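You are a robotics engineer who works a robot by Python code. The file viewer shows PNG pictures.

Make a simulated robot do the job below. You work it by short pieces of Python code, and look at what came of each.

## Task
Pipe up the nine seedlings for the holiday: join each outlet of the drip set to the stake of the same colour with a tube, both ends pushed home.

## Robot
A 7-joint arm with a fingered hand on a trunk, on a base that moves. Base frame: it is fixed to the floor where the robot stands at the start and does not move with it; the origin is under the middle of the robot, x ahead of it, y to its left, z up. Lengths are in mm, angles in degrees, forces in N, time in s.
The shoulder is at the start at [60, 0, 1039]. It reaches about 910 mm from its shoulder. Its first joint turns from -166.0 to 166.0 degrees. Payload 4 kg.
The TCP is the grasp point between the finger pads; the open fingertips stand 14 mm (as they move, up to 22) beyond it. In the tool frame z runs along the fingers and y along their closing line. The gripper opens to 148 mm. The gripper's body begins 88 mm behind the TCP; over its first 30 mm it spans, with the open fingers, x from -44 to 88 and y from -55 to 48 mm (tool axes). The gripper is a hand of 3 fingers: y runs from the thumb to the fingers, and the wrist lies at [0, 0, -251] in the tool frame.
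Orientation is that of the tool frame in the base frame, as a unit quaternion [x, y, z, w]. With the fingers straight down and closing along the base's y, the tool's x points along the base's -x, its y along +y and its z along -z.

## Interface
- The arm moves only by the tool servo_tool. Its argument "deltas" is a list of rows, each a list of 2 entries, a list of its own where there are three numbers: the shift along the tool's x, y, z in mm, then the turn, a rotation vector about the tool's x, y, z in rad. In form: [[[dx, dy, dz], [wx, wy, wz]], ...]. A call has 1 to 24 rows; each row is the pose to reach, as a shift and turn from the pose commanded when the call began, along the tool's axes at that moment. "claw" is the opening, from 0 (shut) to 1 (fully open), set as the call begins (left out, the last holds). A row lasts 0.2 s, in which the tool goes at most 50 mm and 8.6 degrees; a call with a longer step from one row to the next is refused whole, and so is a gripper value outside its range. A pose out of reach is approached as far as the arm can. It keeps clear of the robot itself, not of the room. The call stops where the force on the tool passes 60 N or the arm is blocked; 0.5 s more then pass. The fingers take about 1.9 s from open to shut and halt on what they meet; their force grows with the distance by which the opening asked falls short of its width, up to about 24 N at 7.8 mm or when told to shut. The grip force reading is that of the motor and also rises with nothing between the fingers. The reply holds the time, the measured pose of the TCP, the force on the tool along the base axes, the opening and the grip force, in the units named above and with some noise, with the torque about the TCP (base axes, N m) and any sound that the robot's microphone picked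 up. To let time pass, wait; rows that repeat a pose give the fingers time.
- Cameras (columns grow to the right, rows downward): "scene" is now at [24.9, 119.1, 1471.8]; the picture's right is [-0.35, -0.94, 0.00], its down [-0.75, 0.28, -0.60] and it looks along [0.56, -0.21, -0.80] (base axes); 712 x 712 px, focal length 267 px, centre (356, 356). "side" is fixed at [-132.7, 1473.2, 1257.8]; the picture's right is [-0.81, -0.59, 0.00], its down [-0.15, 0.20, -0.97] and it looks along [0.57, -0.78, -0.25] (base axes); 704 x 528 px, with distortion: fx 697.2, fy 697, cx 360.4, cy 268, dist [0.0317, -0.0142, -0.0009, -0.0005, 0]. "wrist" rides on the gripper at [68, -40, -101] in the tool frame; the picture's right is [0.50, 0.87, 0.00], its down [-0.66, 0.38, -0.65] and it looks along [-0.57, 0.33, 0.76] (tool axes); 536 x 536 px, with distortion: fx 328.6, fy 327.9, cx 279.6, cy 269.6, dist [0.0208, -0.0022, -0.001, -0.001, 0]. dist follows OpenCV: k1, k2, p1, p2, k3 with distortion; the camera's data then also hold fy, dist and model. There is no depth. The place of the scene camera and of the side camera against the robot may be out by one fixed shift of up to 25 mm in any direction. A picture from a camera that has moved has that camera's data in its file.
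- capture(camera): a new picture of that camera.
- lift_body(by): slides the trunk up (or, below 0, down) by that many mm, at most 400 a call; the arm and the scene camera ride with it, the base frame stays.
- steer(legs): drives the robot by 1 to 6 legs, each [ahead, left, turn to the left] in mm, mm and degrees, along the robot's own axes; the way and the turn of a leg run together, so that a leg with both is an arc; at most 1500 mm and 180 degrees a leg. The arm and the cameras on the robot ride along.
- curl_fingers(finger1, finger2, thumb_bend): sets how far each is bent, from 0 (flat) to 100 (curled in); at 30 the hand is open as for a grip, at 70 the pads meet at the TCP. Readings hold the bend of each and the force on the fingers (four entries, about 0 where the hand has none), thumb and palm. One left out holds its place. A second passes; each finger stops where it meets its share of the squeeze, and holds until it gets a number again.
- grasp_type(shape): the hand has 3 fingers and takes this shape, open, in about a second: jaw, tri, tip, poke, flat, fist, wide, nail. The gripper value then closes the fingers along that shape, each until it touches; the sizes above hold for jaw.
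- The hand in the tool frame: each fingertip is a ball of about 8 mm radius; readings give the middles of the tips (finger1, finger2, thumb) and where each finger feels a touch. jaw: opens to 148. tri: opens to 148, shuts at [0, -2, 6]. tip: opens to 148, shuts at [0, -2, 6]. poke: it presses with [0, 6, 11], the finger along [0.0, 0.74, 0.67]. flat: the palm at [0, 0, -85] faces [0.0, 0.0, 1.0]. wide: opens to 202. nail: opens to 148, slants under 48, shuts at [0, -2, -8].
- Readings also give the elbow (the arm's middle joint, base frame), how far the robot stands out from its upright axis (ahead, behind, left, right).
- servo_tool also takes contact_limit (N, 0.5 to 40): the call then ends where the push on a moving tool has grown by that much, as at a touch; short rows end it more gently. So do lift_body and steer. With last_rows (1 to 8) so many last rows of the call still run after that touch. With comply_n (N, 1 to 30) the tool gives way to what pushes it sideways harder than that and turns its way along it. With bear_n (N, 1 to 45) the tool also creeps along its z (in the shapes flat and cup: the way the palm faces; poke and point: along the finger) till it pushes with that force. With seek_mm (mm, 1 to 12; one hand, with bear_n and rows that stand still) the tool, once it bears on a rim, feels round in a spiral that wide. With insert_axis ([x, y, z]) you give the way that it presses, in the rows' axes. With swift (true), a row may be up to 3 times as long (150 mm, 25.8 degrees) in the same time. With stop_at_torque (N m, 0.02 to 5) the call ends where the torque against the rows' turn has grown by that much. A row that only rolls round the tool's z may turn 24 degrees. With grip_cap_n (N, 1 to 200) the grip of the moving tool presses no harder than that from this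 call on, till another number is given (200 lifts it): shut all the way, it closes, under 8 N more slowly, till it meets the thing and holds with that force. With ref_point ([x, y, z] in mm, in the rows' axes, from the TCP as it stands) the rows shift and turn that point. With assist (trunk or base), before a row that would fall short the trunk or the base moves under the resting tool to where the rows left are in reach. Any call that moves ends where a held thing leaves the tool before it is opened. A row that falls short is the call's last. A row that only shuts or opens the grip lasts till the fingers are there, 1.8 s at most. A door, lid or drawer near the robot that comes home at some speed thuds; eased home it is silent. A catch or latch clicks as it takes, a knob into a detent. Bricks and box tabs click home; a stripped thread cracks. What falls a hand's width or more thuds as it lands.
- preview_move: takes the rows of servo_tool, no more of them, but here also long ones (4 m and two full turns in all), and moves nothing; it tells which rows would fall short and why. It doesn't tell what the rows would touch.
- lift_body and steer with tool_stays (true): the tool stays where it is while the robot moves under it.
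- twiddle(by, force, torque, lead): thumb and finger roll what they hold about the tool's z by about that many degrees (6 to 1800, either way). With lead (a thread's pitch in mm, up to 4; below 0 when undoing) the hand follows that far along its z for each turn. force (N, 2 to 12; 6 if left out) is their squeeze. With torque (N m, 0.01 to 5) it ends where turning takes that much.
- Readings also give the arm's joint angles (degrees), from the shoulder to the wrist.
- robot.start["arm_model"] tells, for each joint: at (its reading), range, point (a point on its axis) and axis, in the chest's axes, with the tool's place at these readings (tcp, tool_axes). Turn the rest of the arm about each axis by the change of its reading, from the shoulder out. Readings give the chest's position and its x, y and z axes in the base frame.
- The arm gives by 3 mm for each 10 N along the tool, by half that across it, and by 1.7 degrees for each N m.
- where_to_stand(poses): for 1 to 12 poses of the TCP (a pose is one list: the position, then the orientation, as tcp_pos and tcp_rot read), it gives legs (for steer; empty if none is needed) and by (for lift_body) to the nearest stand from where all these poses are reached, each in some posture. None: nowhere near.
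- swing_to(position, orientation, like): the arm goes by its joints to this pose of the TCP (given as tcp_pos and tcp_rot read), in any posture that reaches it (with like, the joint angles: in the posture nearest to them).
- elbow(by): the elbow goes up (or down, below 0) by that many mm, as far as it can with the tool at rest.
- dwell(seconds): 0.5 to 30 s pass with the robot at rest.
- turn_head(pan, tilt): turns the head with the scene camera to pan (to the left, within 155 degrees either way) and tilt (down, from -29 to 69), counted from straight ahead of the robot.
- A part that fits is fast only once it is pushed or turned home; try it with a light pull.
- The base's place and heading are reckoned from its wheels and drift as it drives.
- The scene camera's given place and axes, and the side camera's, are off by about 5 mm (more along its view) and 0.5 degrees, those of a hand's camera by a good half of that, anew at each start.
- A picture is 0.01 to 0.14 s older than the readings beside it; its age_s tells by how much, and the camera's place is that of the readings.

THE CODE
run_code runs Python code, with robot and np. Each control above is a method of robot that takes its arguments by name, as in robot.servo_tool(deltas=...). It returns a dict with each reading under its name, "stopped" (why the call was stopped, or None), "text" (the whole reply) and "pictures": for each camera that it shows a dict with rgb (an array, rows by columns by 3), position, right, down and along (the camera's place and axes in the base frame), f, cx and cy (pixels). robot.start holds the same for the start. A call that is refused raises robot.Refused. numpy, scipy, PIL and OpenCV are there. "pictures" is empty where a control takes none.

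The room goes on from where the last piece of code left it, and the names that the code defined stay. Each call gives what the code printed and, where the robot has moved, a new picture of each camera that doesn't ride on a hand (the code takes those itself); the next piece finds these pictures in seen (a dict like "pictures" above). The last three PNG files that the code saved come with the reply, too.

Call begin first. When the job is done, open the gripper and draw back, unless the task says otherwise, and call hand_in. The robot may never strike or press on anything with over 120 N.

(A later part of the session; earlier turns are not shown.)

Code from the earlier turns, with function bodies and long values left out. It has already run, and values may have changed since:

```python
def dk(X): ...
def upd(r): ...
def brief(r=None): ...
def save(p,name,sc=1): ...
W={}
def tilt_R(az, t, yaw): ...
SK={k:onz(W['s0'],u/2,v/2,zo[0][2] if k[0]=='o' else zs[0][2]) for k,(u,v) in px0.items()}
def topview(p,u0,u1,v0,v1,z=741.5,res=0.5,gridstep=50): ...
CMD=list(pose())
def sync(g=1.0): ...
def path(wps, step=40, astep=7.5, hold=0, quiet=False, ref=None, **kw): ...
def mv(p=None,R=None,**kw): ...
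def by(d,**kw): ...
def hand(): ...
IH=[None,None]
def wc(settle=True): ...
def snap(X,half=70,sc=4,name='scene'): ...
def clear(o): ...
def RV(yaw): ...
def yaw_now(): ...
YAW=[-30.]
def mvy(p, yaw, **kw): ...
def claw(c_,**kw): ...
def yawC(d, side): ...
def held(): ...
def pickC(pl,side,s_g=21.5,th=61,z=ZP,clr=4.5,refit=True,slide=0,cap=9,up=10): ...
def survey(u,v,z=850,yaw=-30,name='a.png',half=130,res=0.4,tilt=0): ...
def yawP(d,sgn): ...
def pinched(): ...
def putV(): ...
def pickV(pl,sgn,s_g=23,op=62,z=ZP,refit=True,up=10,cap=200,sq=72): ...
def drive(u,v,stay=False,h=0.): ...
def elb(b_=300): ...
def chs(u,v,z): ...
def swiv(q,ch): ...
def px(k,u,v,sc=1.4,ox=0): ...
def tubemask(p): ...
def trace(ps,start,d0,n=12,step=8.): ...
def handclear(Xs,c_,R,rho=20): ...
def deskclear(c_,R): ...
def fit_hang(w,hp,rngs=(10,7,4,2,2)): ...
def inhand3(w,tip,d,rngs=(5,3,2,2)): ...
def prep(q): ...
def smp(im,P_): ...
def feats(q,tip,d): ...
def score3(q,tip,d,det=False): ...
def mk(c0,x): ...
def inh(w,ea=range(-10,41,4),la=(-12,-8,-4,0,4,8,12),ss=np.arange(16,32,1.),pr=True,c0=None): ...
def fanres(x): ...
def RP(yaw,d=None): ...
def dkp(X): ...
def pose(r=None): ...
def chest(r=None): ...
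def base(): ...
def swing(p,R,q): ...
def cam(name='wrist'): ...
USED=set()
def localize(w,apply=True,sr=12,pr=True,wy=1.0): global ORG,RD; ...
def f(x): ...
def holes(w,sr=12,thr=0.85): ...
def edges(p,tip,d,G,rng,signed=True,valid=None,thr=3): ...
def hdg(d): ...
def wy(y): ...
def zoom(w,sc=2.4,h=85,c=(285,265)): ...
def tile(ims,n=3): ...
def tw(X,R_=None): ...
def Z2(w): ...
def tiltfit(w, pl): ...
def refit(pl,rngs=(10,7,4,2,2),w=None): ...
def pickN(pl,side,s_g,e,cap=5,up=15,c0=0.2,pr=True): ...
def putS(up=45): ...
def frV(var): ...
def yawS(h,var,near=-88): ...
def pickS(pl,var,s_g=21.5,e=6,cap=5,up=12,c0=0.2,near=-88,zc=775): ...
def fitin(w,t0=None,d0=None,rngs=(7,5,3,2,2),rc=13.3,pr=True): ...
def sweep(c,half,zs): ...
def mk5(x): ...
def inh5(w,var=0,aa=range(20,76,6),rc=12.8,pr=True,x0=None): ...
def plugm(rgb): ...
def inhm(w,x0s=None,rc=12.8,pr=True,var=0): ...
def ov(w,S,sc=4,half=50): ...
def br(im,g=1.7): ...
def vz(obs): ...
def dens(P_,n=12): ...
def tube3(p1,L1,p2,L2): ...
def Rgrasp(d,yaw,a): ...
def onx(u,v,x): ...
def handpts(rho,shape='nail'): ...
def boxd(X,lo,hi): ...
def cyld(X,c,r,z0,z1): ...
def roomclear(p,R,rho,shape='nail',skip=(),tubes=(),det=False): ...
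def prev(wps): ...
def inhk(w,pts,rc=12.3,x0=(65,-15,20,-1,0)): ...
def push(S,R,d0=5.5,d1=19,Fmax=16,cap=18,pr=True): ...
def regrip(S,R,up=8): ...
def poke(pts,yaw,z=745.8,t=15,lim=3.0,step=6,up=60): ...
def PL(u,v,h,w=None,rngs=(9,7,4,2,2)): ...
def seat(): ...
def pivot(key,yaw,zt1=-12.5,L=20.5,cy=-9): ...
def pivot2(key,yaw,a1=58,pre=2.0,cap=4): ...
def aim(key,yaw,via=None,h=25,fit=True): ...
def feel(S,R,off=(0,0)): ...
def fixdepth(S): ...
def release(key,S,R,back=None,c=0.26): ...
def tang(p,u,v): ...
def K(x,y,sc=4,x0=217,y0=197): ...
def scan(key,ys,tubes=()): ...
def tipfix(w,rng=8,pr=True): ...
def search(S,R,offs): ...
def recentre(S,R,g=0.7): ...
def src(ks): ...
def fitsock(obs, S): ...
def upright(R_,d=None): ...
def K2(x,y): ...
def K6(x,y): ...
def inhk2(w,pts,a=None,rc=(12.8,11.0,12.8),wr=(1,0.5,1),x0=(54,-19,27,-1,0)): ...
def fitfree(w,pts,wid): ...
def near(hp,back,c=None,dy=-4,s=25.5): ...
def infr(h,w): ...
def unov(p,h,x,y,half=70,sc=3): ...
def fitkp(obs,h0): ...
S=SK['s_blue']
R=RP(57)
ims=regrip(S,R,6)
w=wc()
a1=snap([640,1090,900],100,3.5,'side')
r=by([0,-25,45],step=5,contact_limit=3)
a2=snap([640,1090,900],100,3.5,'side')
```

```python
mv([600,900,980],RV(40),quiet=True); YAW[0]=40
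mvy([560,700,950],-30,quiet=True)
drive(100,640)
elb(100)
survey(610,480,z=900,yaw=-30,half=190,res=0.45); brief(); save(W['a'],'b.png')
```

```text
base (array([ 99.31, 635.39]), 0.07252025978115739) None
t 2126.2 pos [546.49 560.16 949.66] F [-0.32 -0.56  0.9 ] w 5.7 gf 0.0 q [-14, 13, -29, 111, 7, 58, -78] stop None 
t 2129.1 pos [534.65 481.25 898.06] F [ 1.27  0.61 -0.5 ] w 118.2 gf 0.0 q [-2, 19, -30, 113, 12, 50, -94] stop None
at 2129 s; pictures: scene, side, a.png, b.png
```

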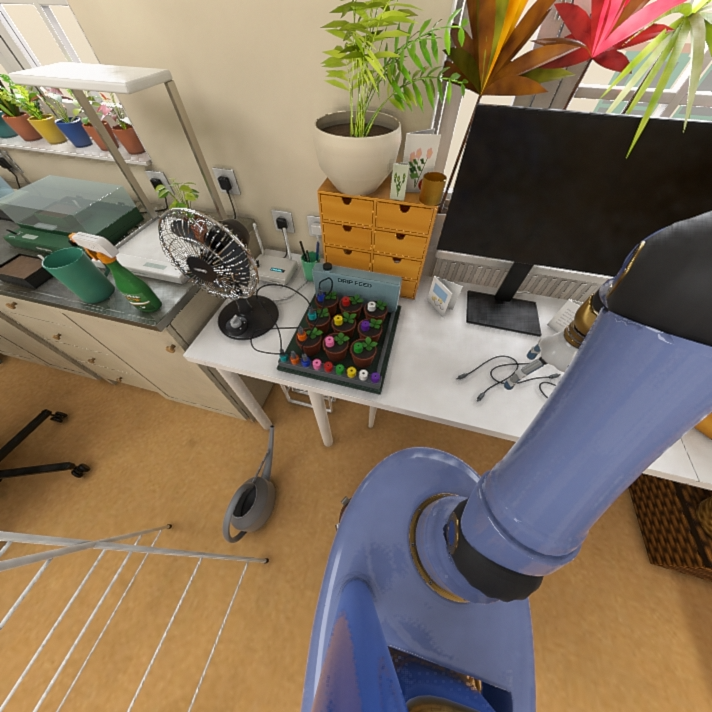

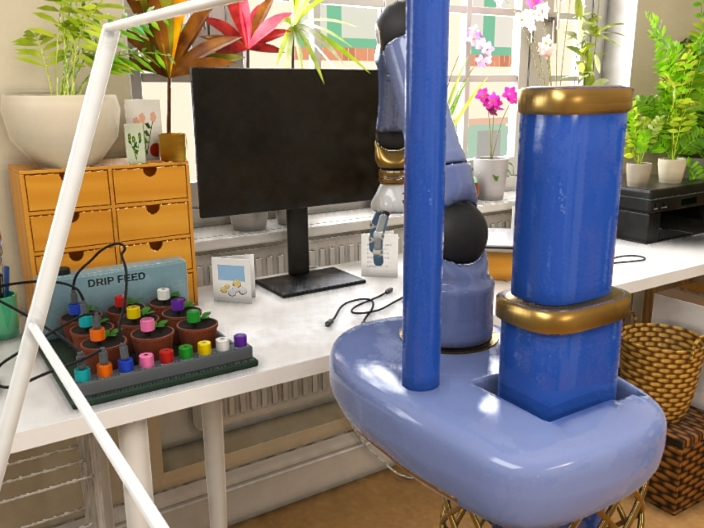

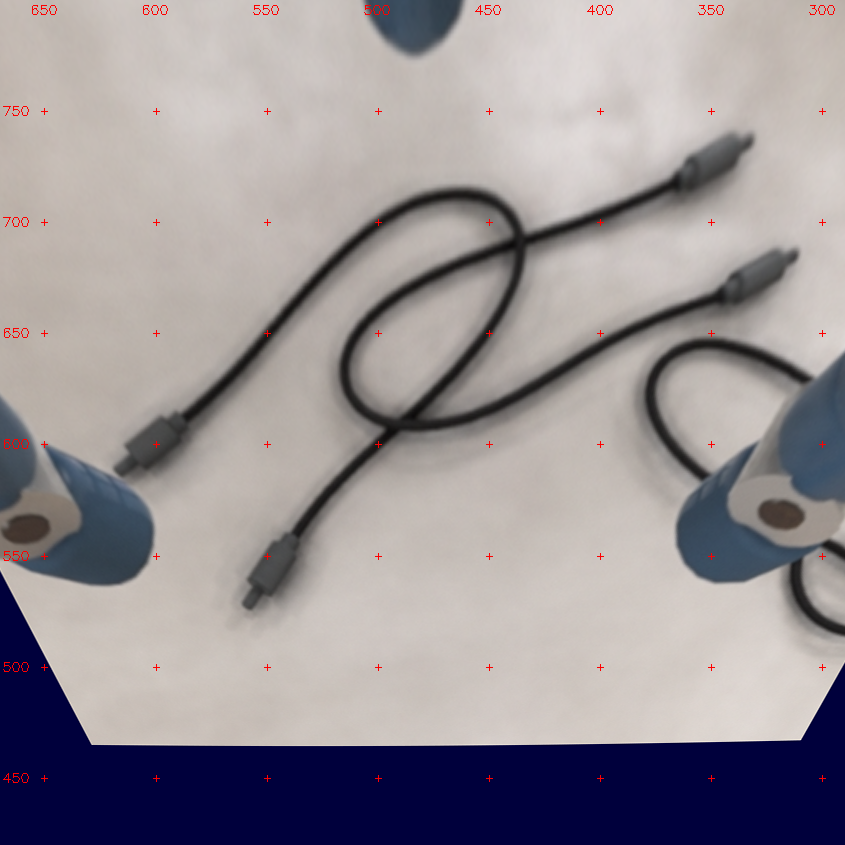

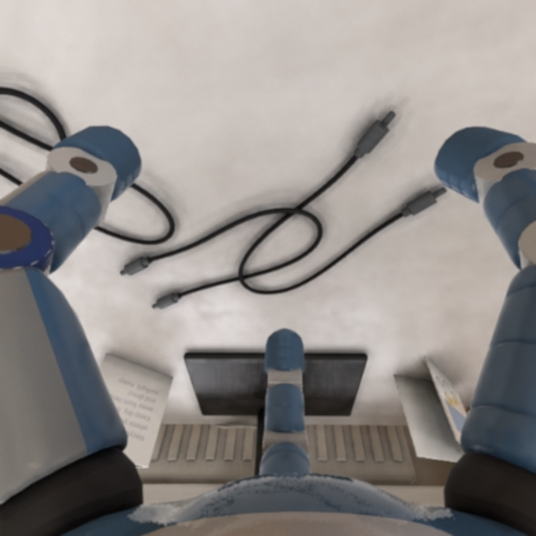

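```python
wA=W['a']; plA=PL(587,617,127); plB=PL(527,559,148); plC=PL(737,331,-62); plD=PL(685,311,-62)
mvy([615,462,790],-30,quiet=True); w=wc()
save(br(tile([topview(w,660,720,406,466,z=739,res=0.12,gridstep=0),topview(w,578,638,457,517,z=739,res=0.12,gridstep=0)],2),1.6),'a.png'); save(w,'b.png',1.3)
```

```text
plug [587.01 617.5  742.4 ] 128.9 (0.02, [68])
plug [526.43 559.65 742.4 ] 145.8 (0.01, [84])
plug [737.07 332.62 742.4 ] -59.7 (0.22, [40])
plug [685.64 312.54 742.4 ] -59.8 (0.2, [45])
at 2131 s; pictures: scene, side, a.png, b.png
```

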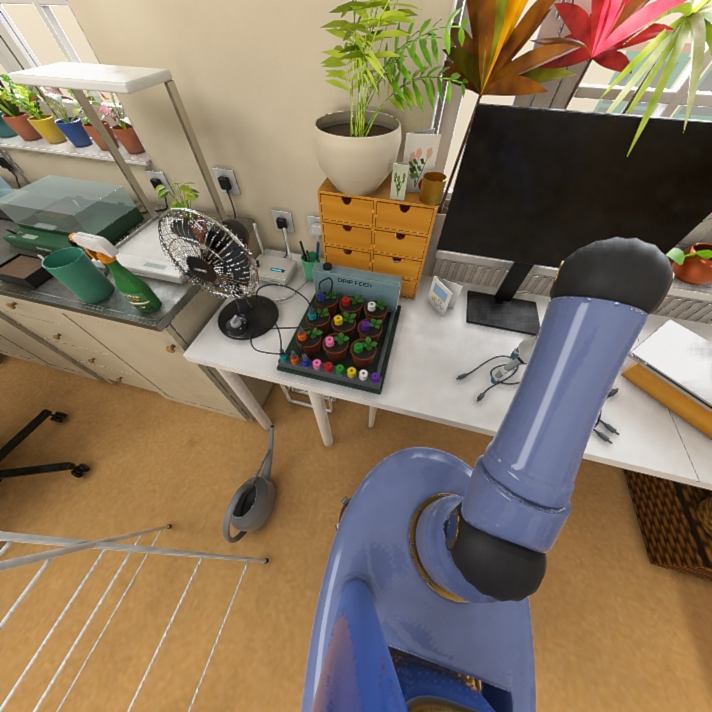

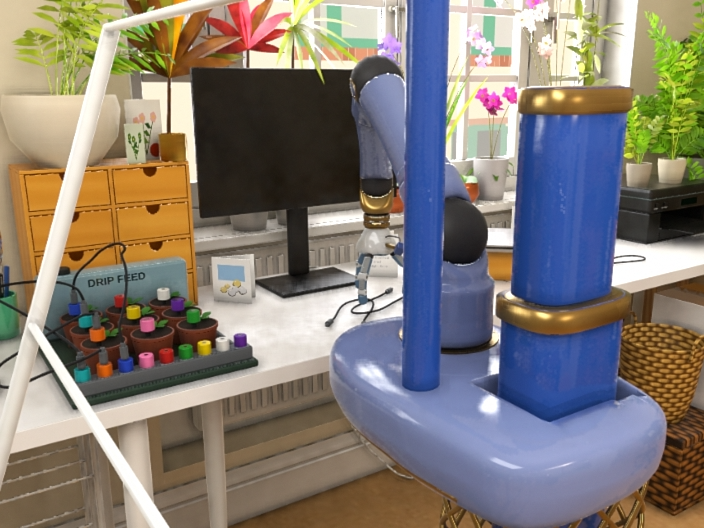

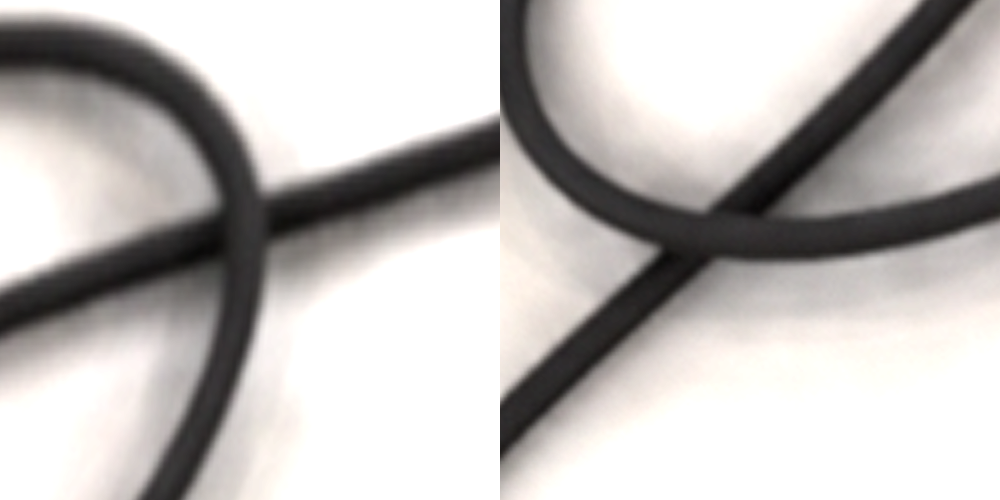

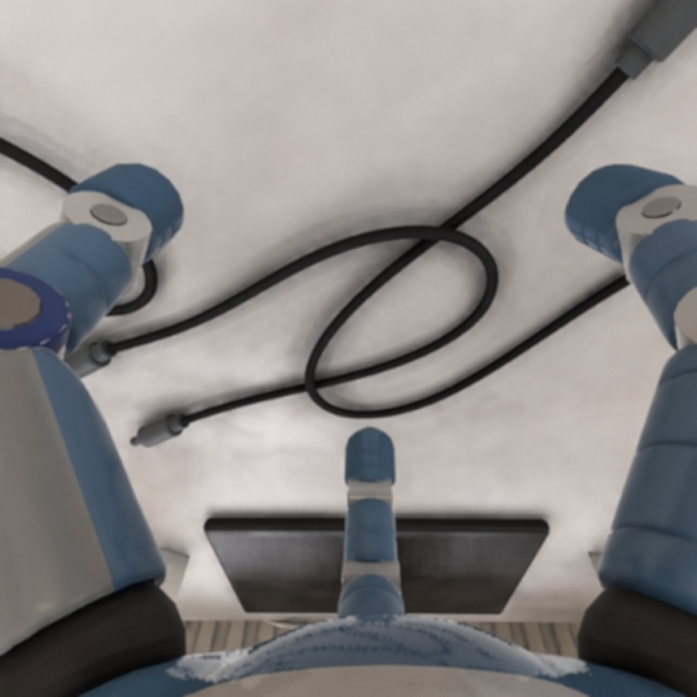

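```python
by([0,0,40],quiet=True)
ok=pickS(plA,0,s_g=23.3); print(ok)
if ok: save(br(seat(),1.2),'a.png')
```

```text
refit [-1.04  1.78  0.  ] 129.0 (0.24, [124])
t 2139.5 pos [602.83 602.95 736.46] F [0.28 0.11 0.7 ] w 29.6 gf 0.1 q [-10, 46, -22, 104, 31, 41, -70] stop stopped in row 11: the force on the tool changed by as much as was asked; the commanded pose now lies on the row's line, as far along as the tool got 
  tips [[9.9, 8.0, -8.6], [-11.0, 8.6, -9.0], [1.3, -16.5, -9.7]] ff [3.0, 3.3, 0.1, 0.1, 4.6, 0.0] gf 5.3 touch [[9.2, 0.5, -5.3], [-9.7, 2.0, -7.6], [1.5, -9.4, -6.9]] F [ 0.24 -0.34 -0.7 ]
True
  tips [[8.7, 6.9, -9.1], [-9.7, 8.0, -9.3], [-0.4, -15.6, -8.1]] ff [5.1, 6.1, 0.0, 0.1, 8.5, 0.0] gf 8.6 touch [[7.4, 1.0, -5.1], [-8.2, 2.1, -6.9], [0.9, -11.1, -7.5]] F [1.23 0.16 0.  ]
at 2148 s; pictures: scene, side, p.png, a.png
```

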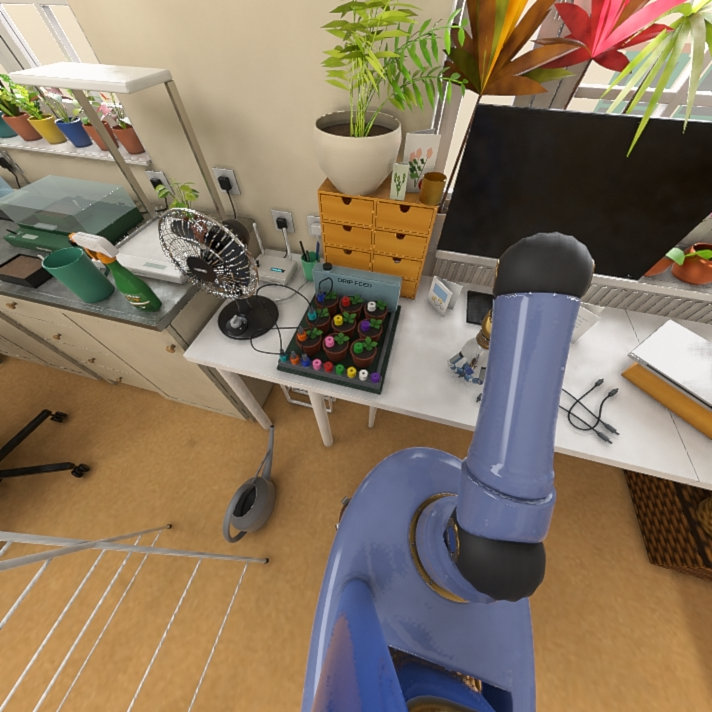

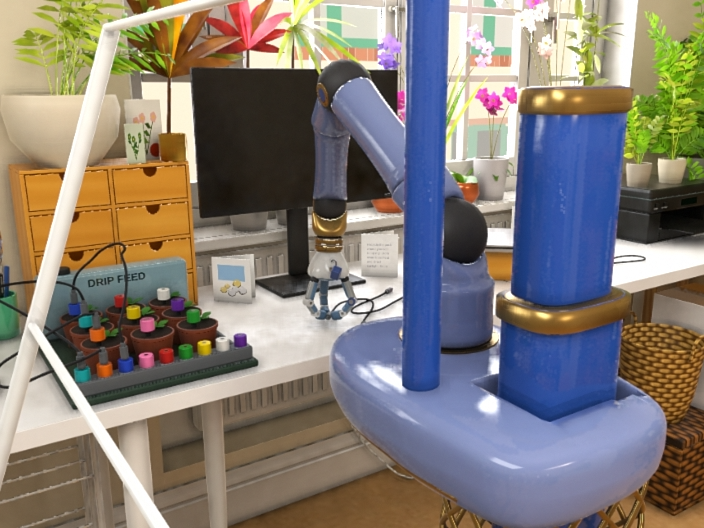

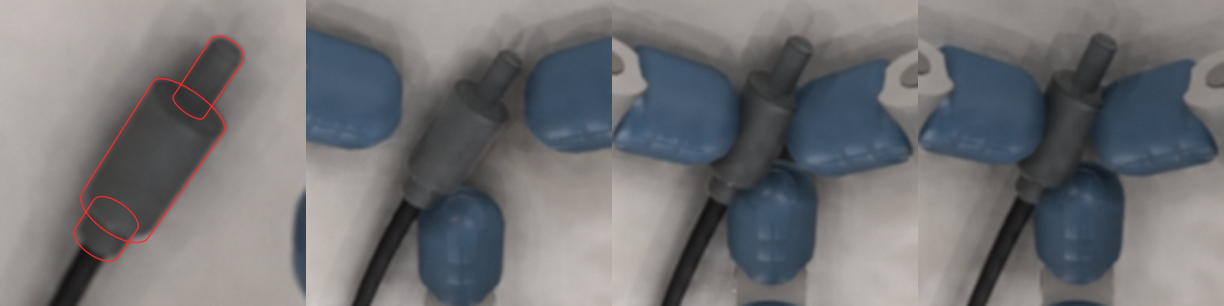

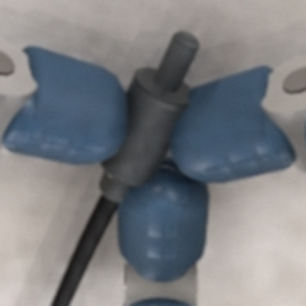

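```python
ims=[]
for p_ in ([640,600,860],[670,590,980],[680,620,1070]):
    r=mvy(p_,-60,step=20,quiet=True); print(held(),dk(r['contact_force'])); ims.append(snap([640,540,860],110,2.5,'side'))
    if not held() or r['stopped']: break
save(tile(ims,3),'a.png'); save(snap([640,520,780],110,3.5),'b.png')
```

```text
True [-0.43 -0.28  0.7 ]
True [-0.56  0.32 -0.4 ]
True [-0.34 -0.78 -0.3 ]
at 2157 s; pictures: scene, side, a.png, b.png
```

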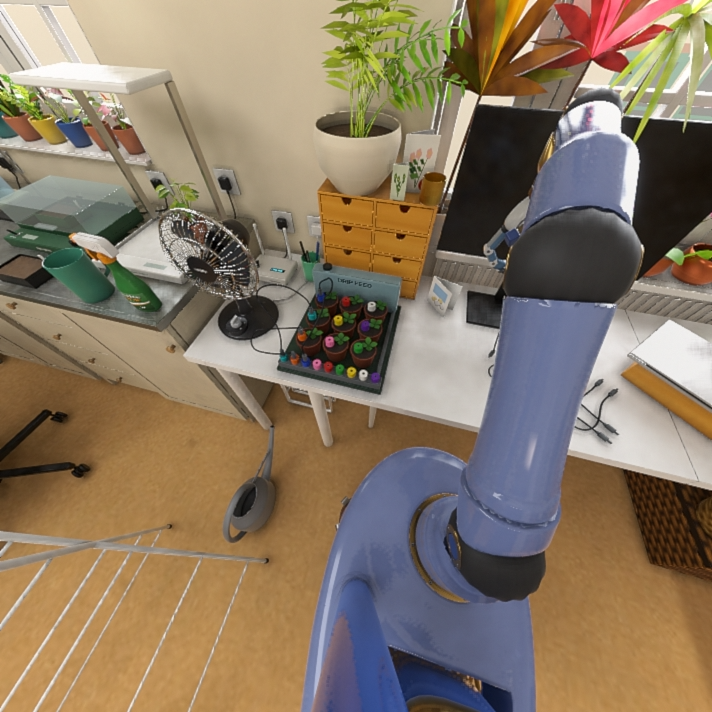

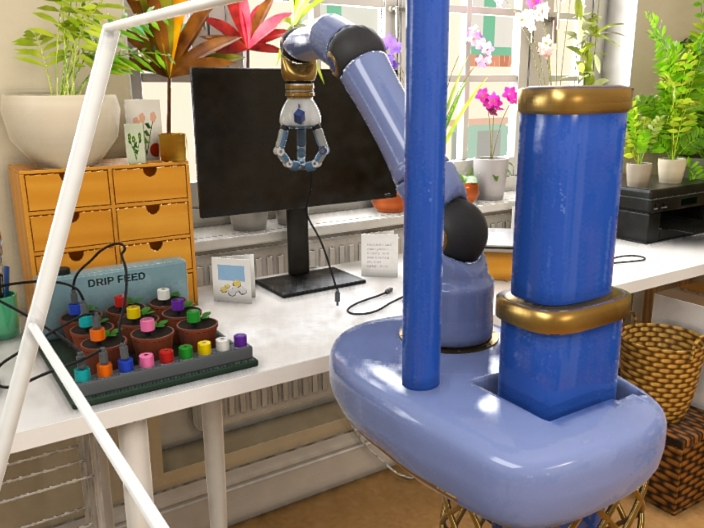

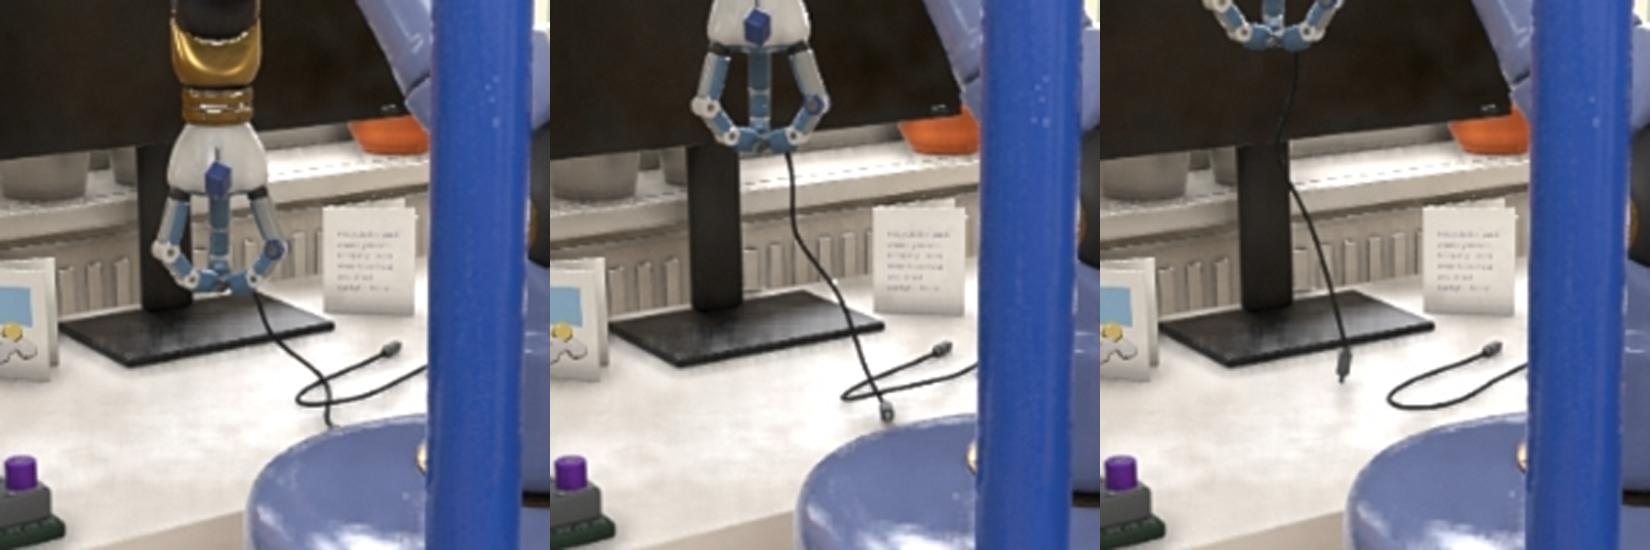

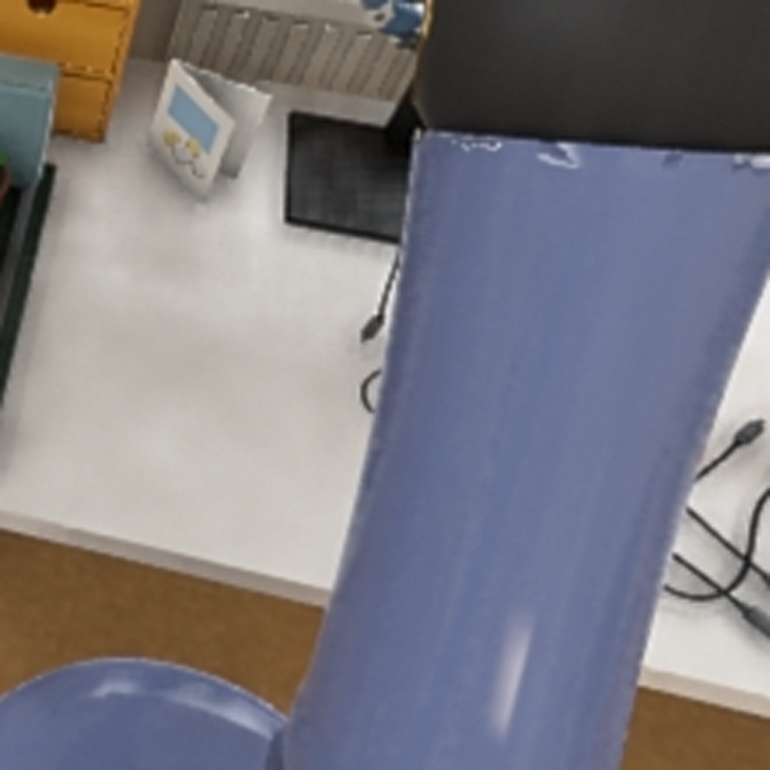

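```python
mvy([620,720,980],-75,step=25,quiet=True)
drive(100,770,stay=True)
mvy([565,860,900],-85,step=20,quiet=True); w=wc(); localize(w,sr=16); hand()
ok=pivot('s_green',-85,zt1=-14.5); print(ok)
```

```text
base (array([100.16, 772.3 ]), -0.12747974021884545) None
loc n 4 shift [ 1.55 -0.74 -0.62 -0.07] res 0.25
  tips [[6.8, 7.4, -10.2], [-8.1, 8.0, -9.2], [0.4, -14.5, -9.1]] ff [5.9, 7.2, 0.0, 0.0, 10.1, 0.0] gf 7.9 touch [[5.6, 0.9, -5.5], [-6.1, 1.9, -6.1], [1.1, -10.4, -7.0]] F [-0.7   0.69 -0.5 ]
loc n 5 shift [-0.3   0.47  0.43  0.07] res 0.09
loc n 5 shift [ 0.1   0.24 -0.46 -0.02] res 0.23
pivot F [4.1, 5.2, 5.8, 4.0, 5.1, 2.4, 2.4]
  tips [[8.9, 8.1, -7.7], [-8.0, 9.2, -9.3], [-0.5, -15.1, -8.3]] ff [3.4, 3.9, 0.1, 0.1, 5.8, 0.0] gf 3.7 touch [[7.0, 1.7, -4.3], [-4.9, 2.8, -10.2], [1.4, -10.6, -6.3]] F [0.73 1.69 2.4 ]
  tips [[8.1, 8.2, -9.3], [-7.0, 8.5, -9.3], [0.1, -15.0, -8.6]] ff [6.5, 6.3, 0.0, 0.0, 9.5, 0.0] gf 9.0 touch [[5.1, 1.8, -5.1], [-3.7, 4.2, -9.6], [1.3, -9.6, -6.7]] F [-0.26 -0.43 -0.4 ]
inhand tip [20.46 -7.81  9.97] d [ 0.7  -0.17  0.69] x [ 43.94 -13.78  28.47  -2.71  -1.77] err 32.7 r [12.9 11.8 11.9] s [24.8 35.4 25.9] []
True
at 2188 s; pictures: scene, side, p.png
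```

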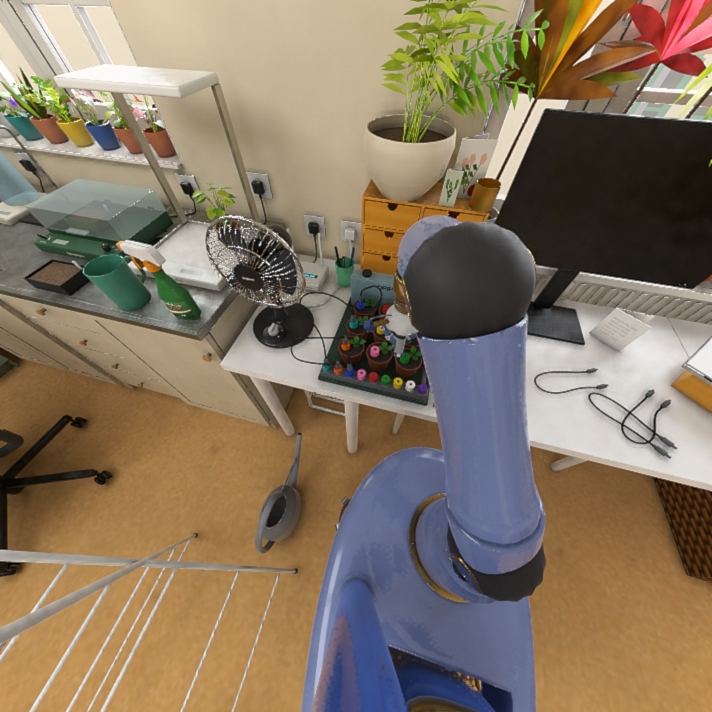

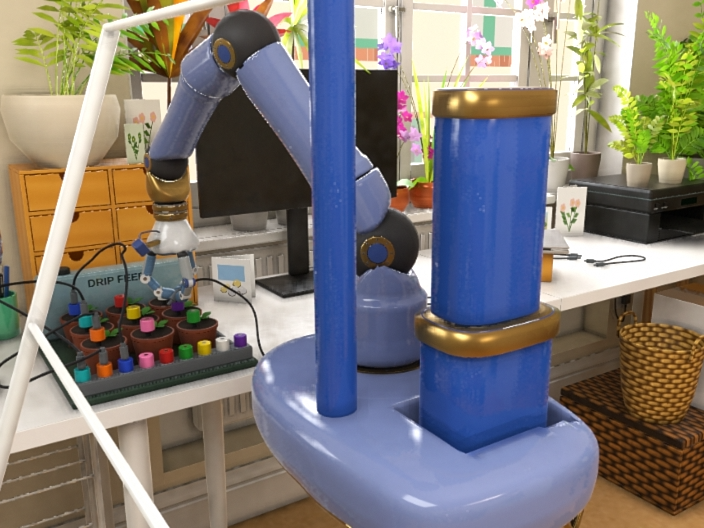

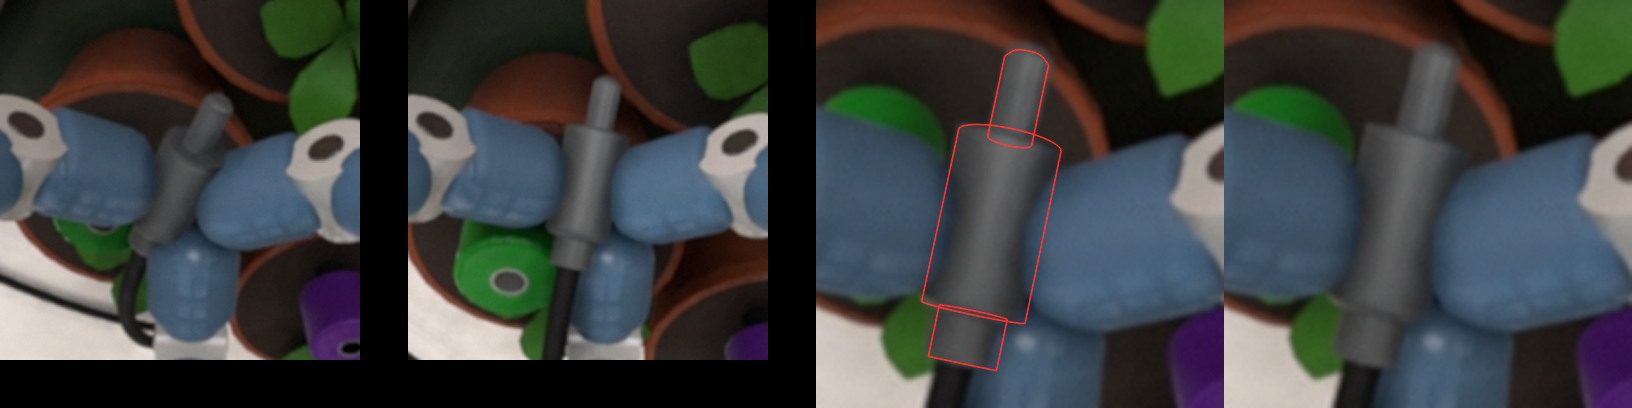

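```python
scan('o_pink',range(-70,61,10)); save(wc(),'a.png',1.3)
```

```text
[(-70, -12.0, 'plugo_orange', 9, -14.2), (-60, -14.1, 'plugo_blue', 5, -11.7), (-50, -14.0, 'plugo_blue', 5, -11.8), (-40, -7.9, 'plugo_blue', 5, -11.5), (-30, -3.9, 'o_blue', 4, -9.6), (-20, -1.4, 'o_blue', 4, -5.3), (-10, 2.8, 'o_blue', 4, -0.4), (0, 5.4, 'o_red', 30, 3.4), (10, 5.4, 'o_red', 30, 3.4), (20, 3.1, 'plugo_blue', 17, 2.6), (30, 0.3, 'plugo_blue', 17, -4.3), (40, -2.0, 'pots_pink', 31, -8.4), (50, -4.2, 'pots_pink', 30, -8.4), (60, -5.4, 'pots_pink', 30, -8.4)]
at 2189 s; pictures: scene, side, a.png
```

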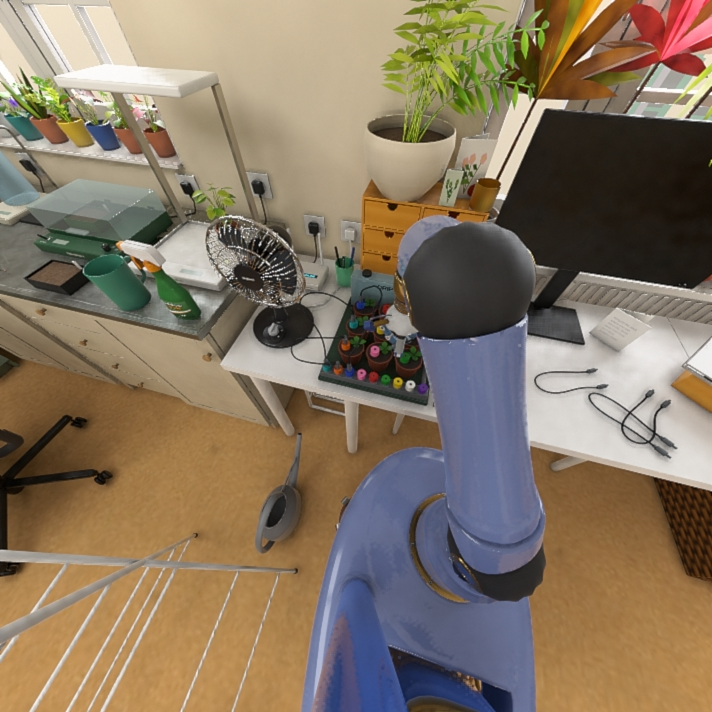

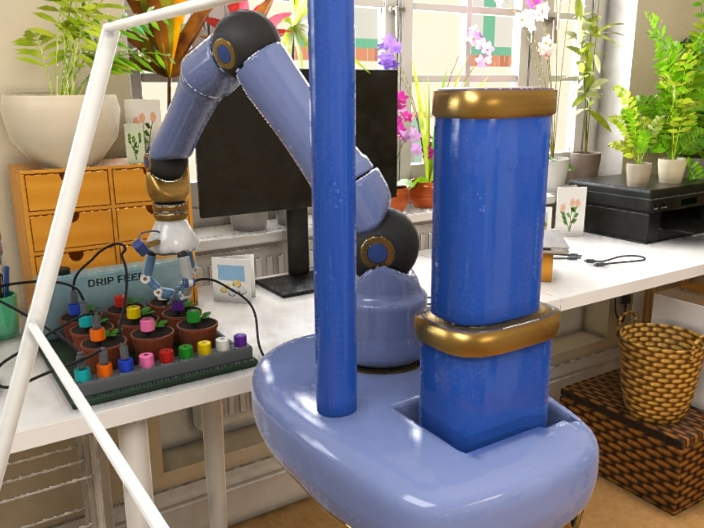

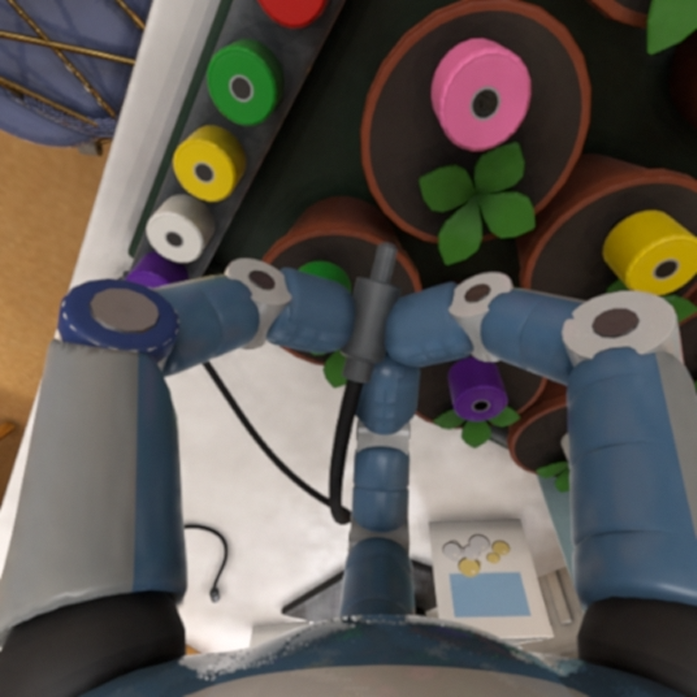

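```python
S=SK['o_pink']; R=RP(3)
r=path([([590,880,930],RV(-50)),([600,860,930],tilt_R(180,20,-10)),([570,900,880],R)],ref=IH[0],step=22,astep=6); YAW[0]=3; hand()
save(tile([snap([560,780,780],90,4),snap([560,820,800],120,3,'side')],2),'a.png'); save(wc(),'b.png')
```

```text
t 2193.0 pos [578.   906.11 902.31] F [ 0.06  0.13 -0.2 ] w 8.4 gf 8.4 q [-48, 9, -31, 146, -6, -20, -66] stop None 
  tips [[6.9, 7.6, -8.3], [-6.9, 7.0, -8.7], [-0.4, -14.6, -7.1]] ff [7.3, 7.5, 0.0, 0.0, 11.3, 0.0] gf 8.4 touch [[5.3, 1.6, -5.0], [-4.2, 2.3, -8.4], [1.8, -10.2, -7.0]] F [ 0.06  0.13 -0.2 ]
at 2194 s; pictures: scene, side, a.png, b.png
```

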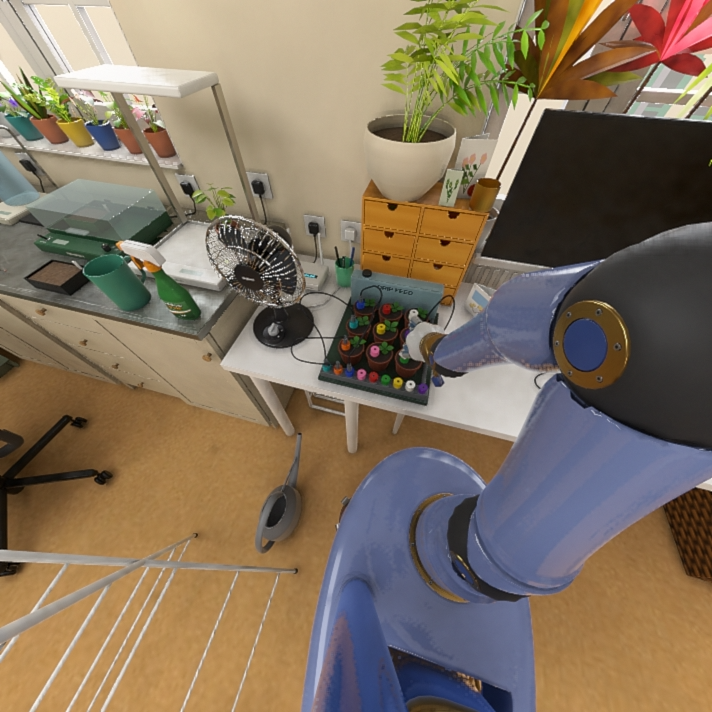

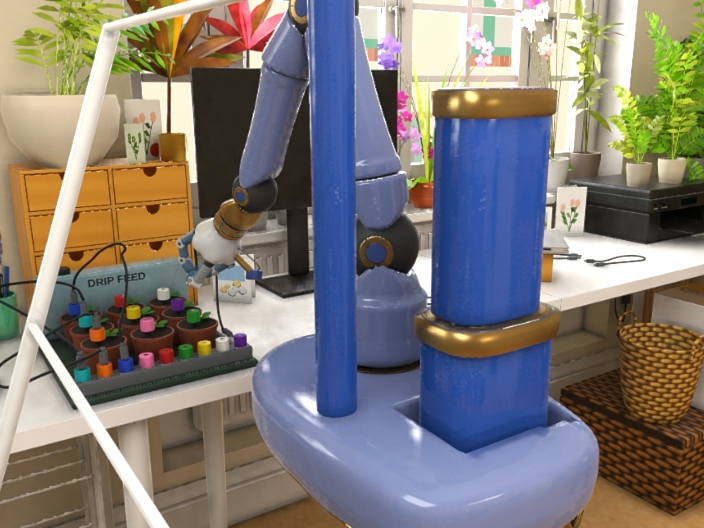

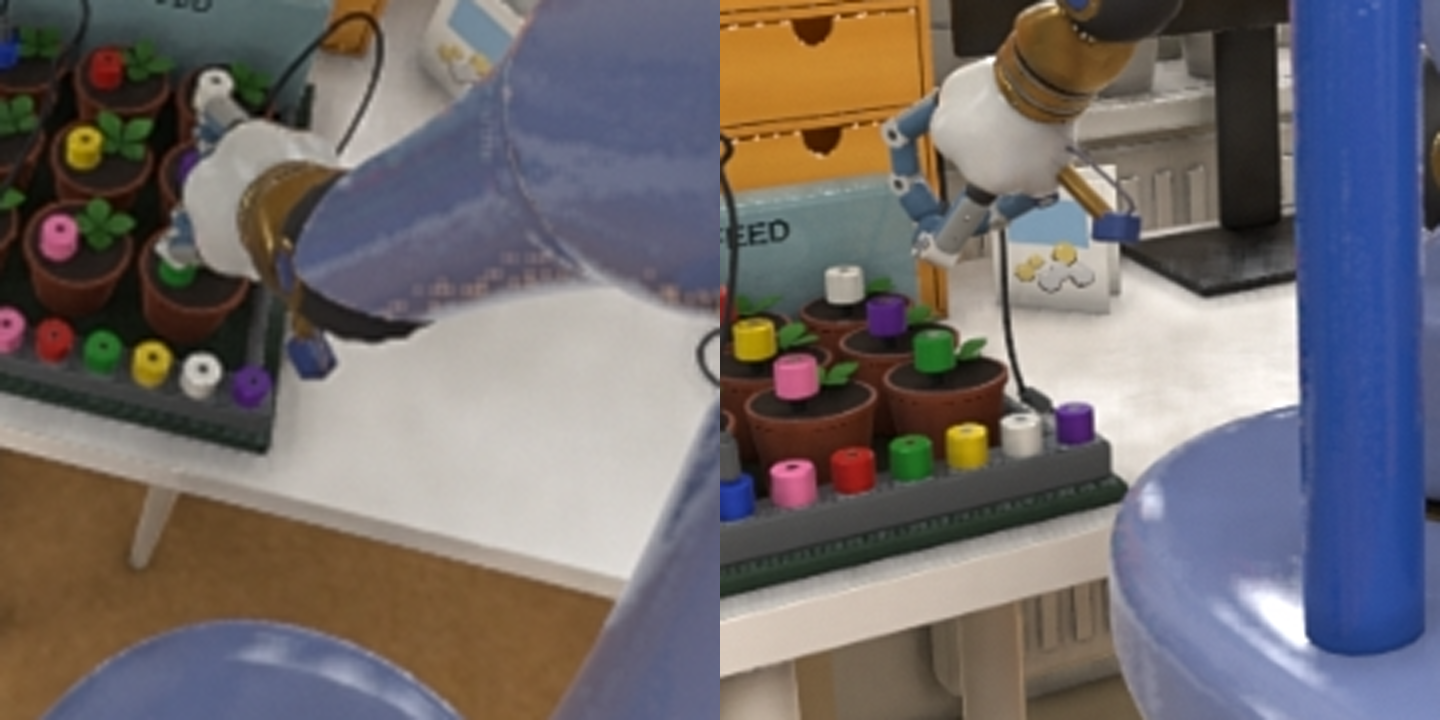

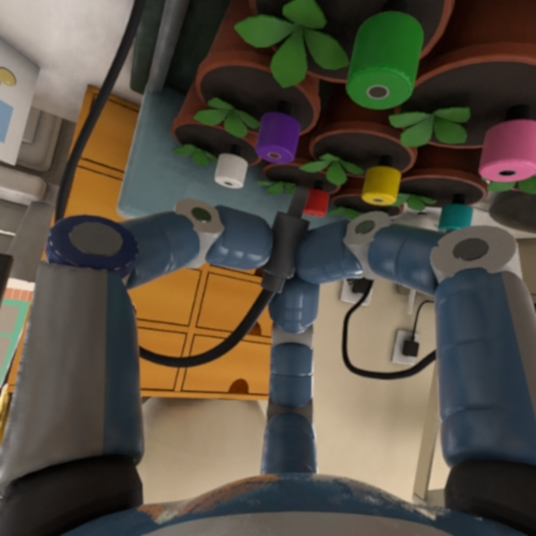

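```python
drive(-60,720,stay=True)
r=path([([540,800,1020],R),([500,640,1030],R)],ref=IH[0],step=25,quiet=True); upd(robot.dwell(seconds=1)); a1=snap([560,650,860],150,2.5,'side'); hand()
r=path([([490,700,900],R),([480,790,830],R)],ref=IH[0],step=18); a2=snap([560,650,860],150,2.5,'side'); hand()
save(tile([a1,a2],2),'a.png'); save(snap([560,700,780],90,4),'b.png')
```

```text
base (array([-54.49, 719.46]), -0.3127661377075235) None
  tips [[6.9, 7.6, -8.3], [-6.9, 7.0, -8.7], [-0.2, -15.3, -6.5]] ff [8.4, 7.9, 0.0, 0.0, 11.2, 0.0] gf 9.1 touch [[4.3, 3.0, -6.3], [-2.8, 3.8, -9.2], [1.6, -10.0, -6.3]] F [-0.76 -0.52  0.3 ]
t 2208.0 pos [486.33 796.09 852.81] F [-0.32 -0.02  0.6 ] w 7.4 gf 7.9 q [28, 27, 37, 137, 8, -25, -102] stop None 
  tips [[6.9, 7.6, -8.3], [-6.9, 7.0, -8.7], [-0.2, -14.5, -7.5]] ff [9.1, 8.6, 0.1, 0.0, 11.7, 0.1] gf 7.9 touch [[2.7, 2.9, -5.2], [-3.5, 4.0, -7.6], [1.5, -10.4, -6.2]] F [-0.32 -0.02  0.6 ]
at 2208 s; pictures: scene, side, a.png, b.png
```

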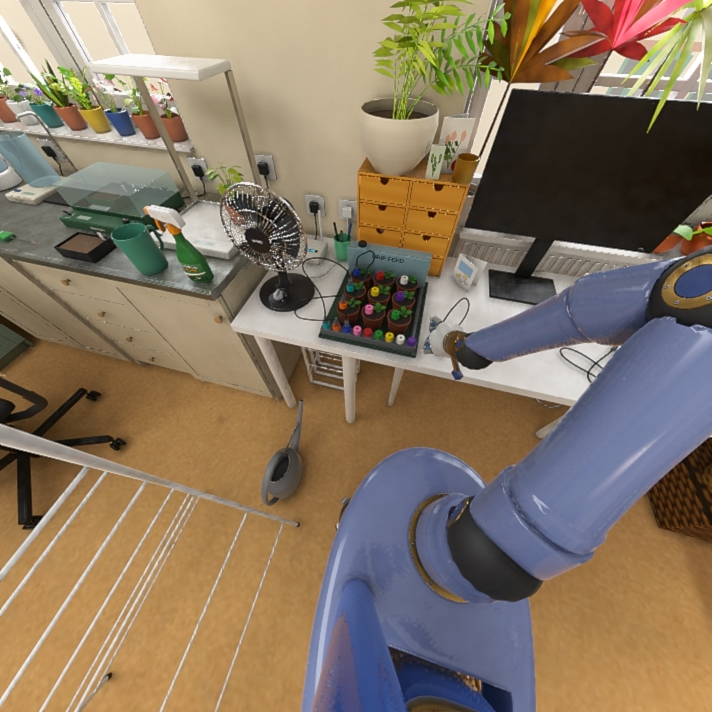

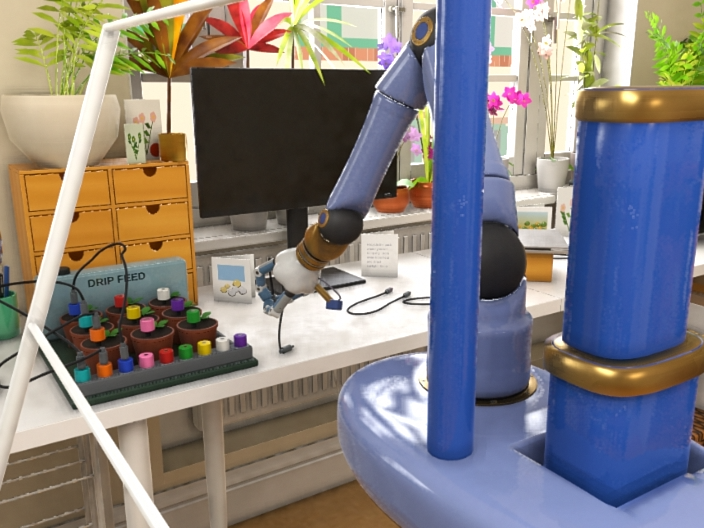

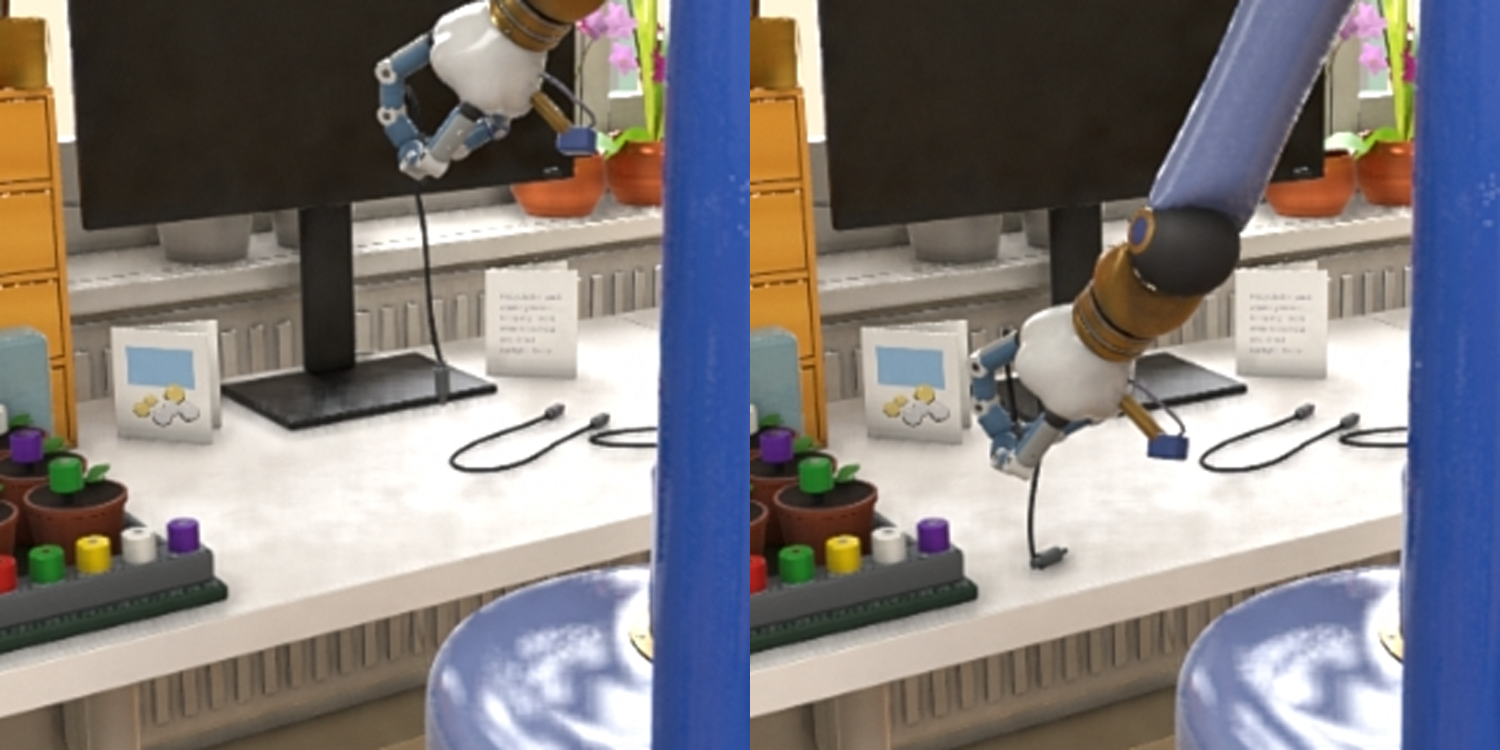

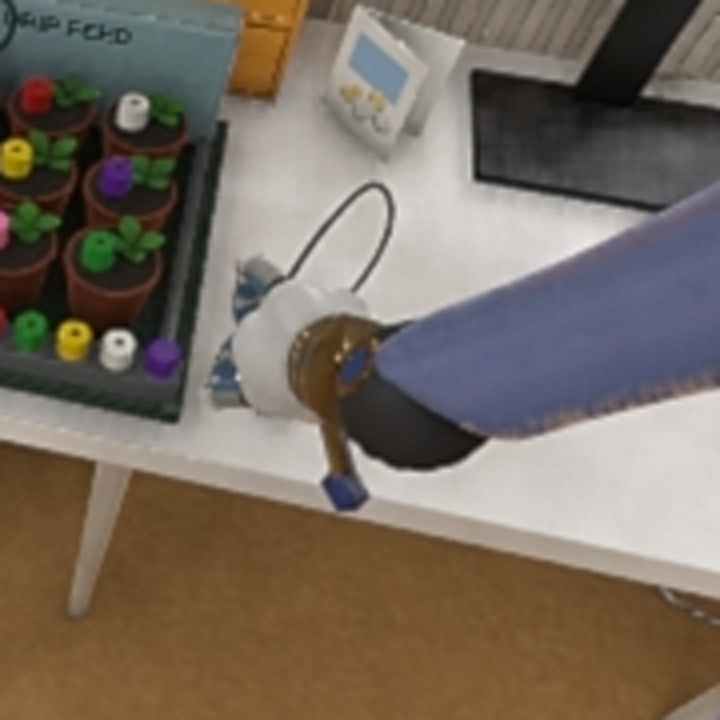

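```python
r=path([([485,900,835],R),([492,1000,830],R)],ref=IH[0],step=15,quiet=True); hand()
drive(0,760,stay=True); elb(150)
w=wc(); localize(w,sr=16); w=wc(); localize(w)
save(tile([br(zoom(w,6,68,(285,255)),1.4),snap([520,880,800],120,3,'side')],2),'a.png')
```

```text
tips [[6.9, 7.6, -8.3], [-6.9, 7.0, -8.7], [-0.2, -14.5, -7.5]] ff [9.6, 8.1, 0.0, 0.0, 11.6, 0.0] gf 8.0 touch [[3.1, 3.1, -6.0], [-2.6, 4.3, -8.0], [1.3, -9.9, -6.9]] F [-0.14 -1.02 -0.4 ]
base (array([ -1.26, 762.23]), 0.08723386229247865) None
t 2214.8 pos [ 496.88 1006.8   854.01] F [-0.21 -0.83 -0.1 ] w 7.4 gf 8.5 q [-23, 25, 16, 134, 41, -30, -104] stop None 
loc n 3 shift [ 3.69  0.02  0.46 -0.02] res 0.04
loc n 3 shift [-0.04 -0.08  0.08 -0.02] res 0.02
at 2216 s; pictures: scene, side, a.png
```

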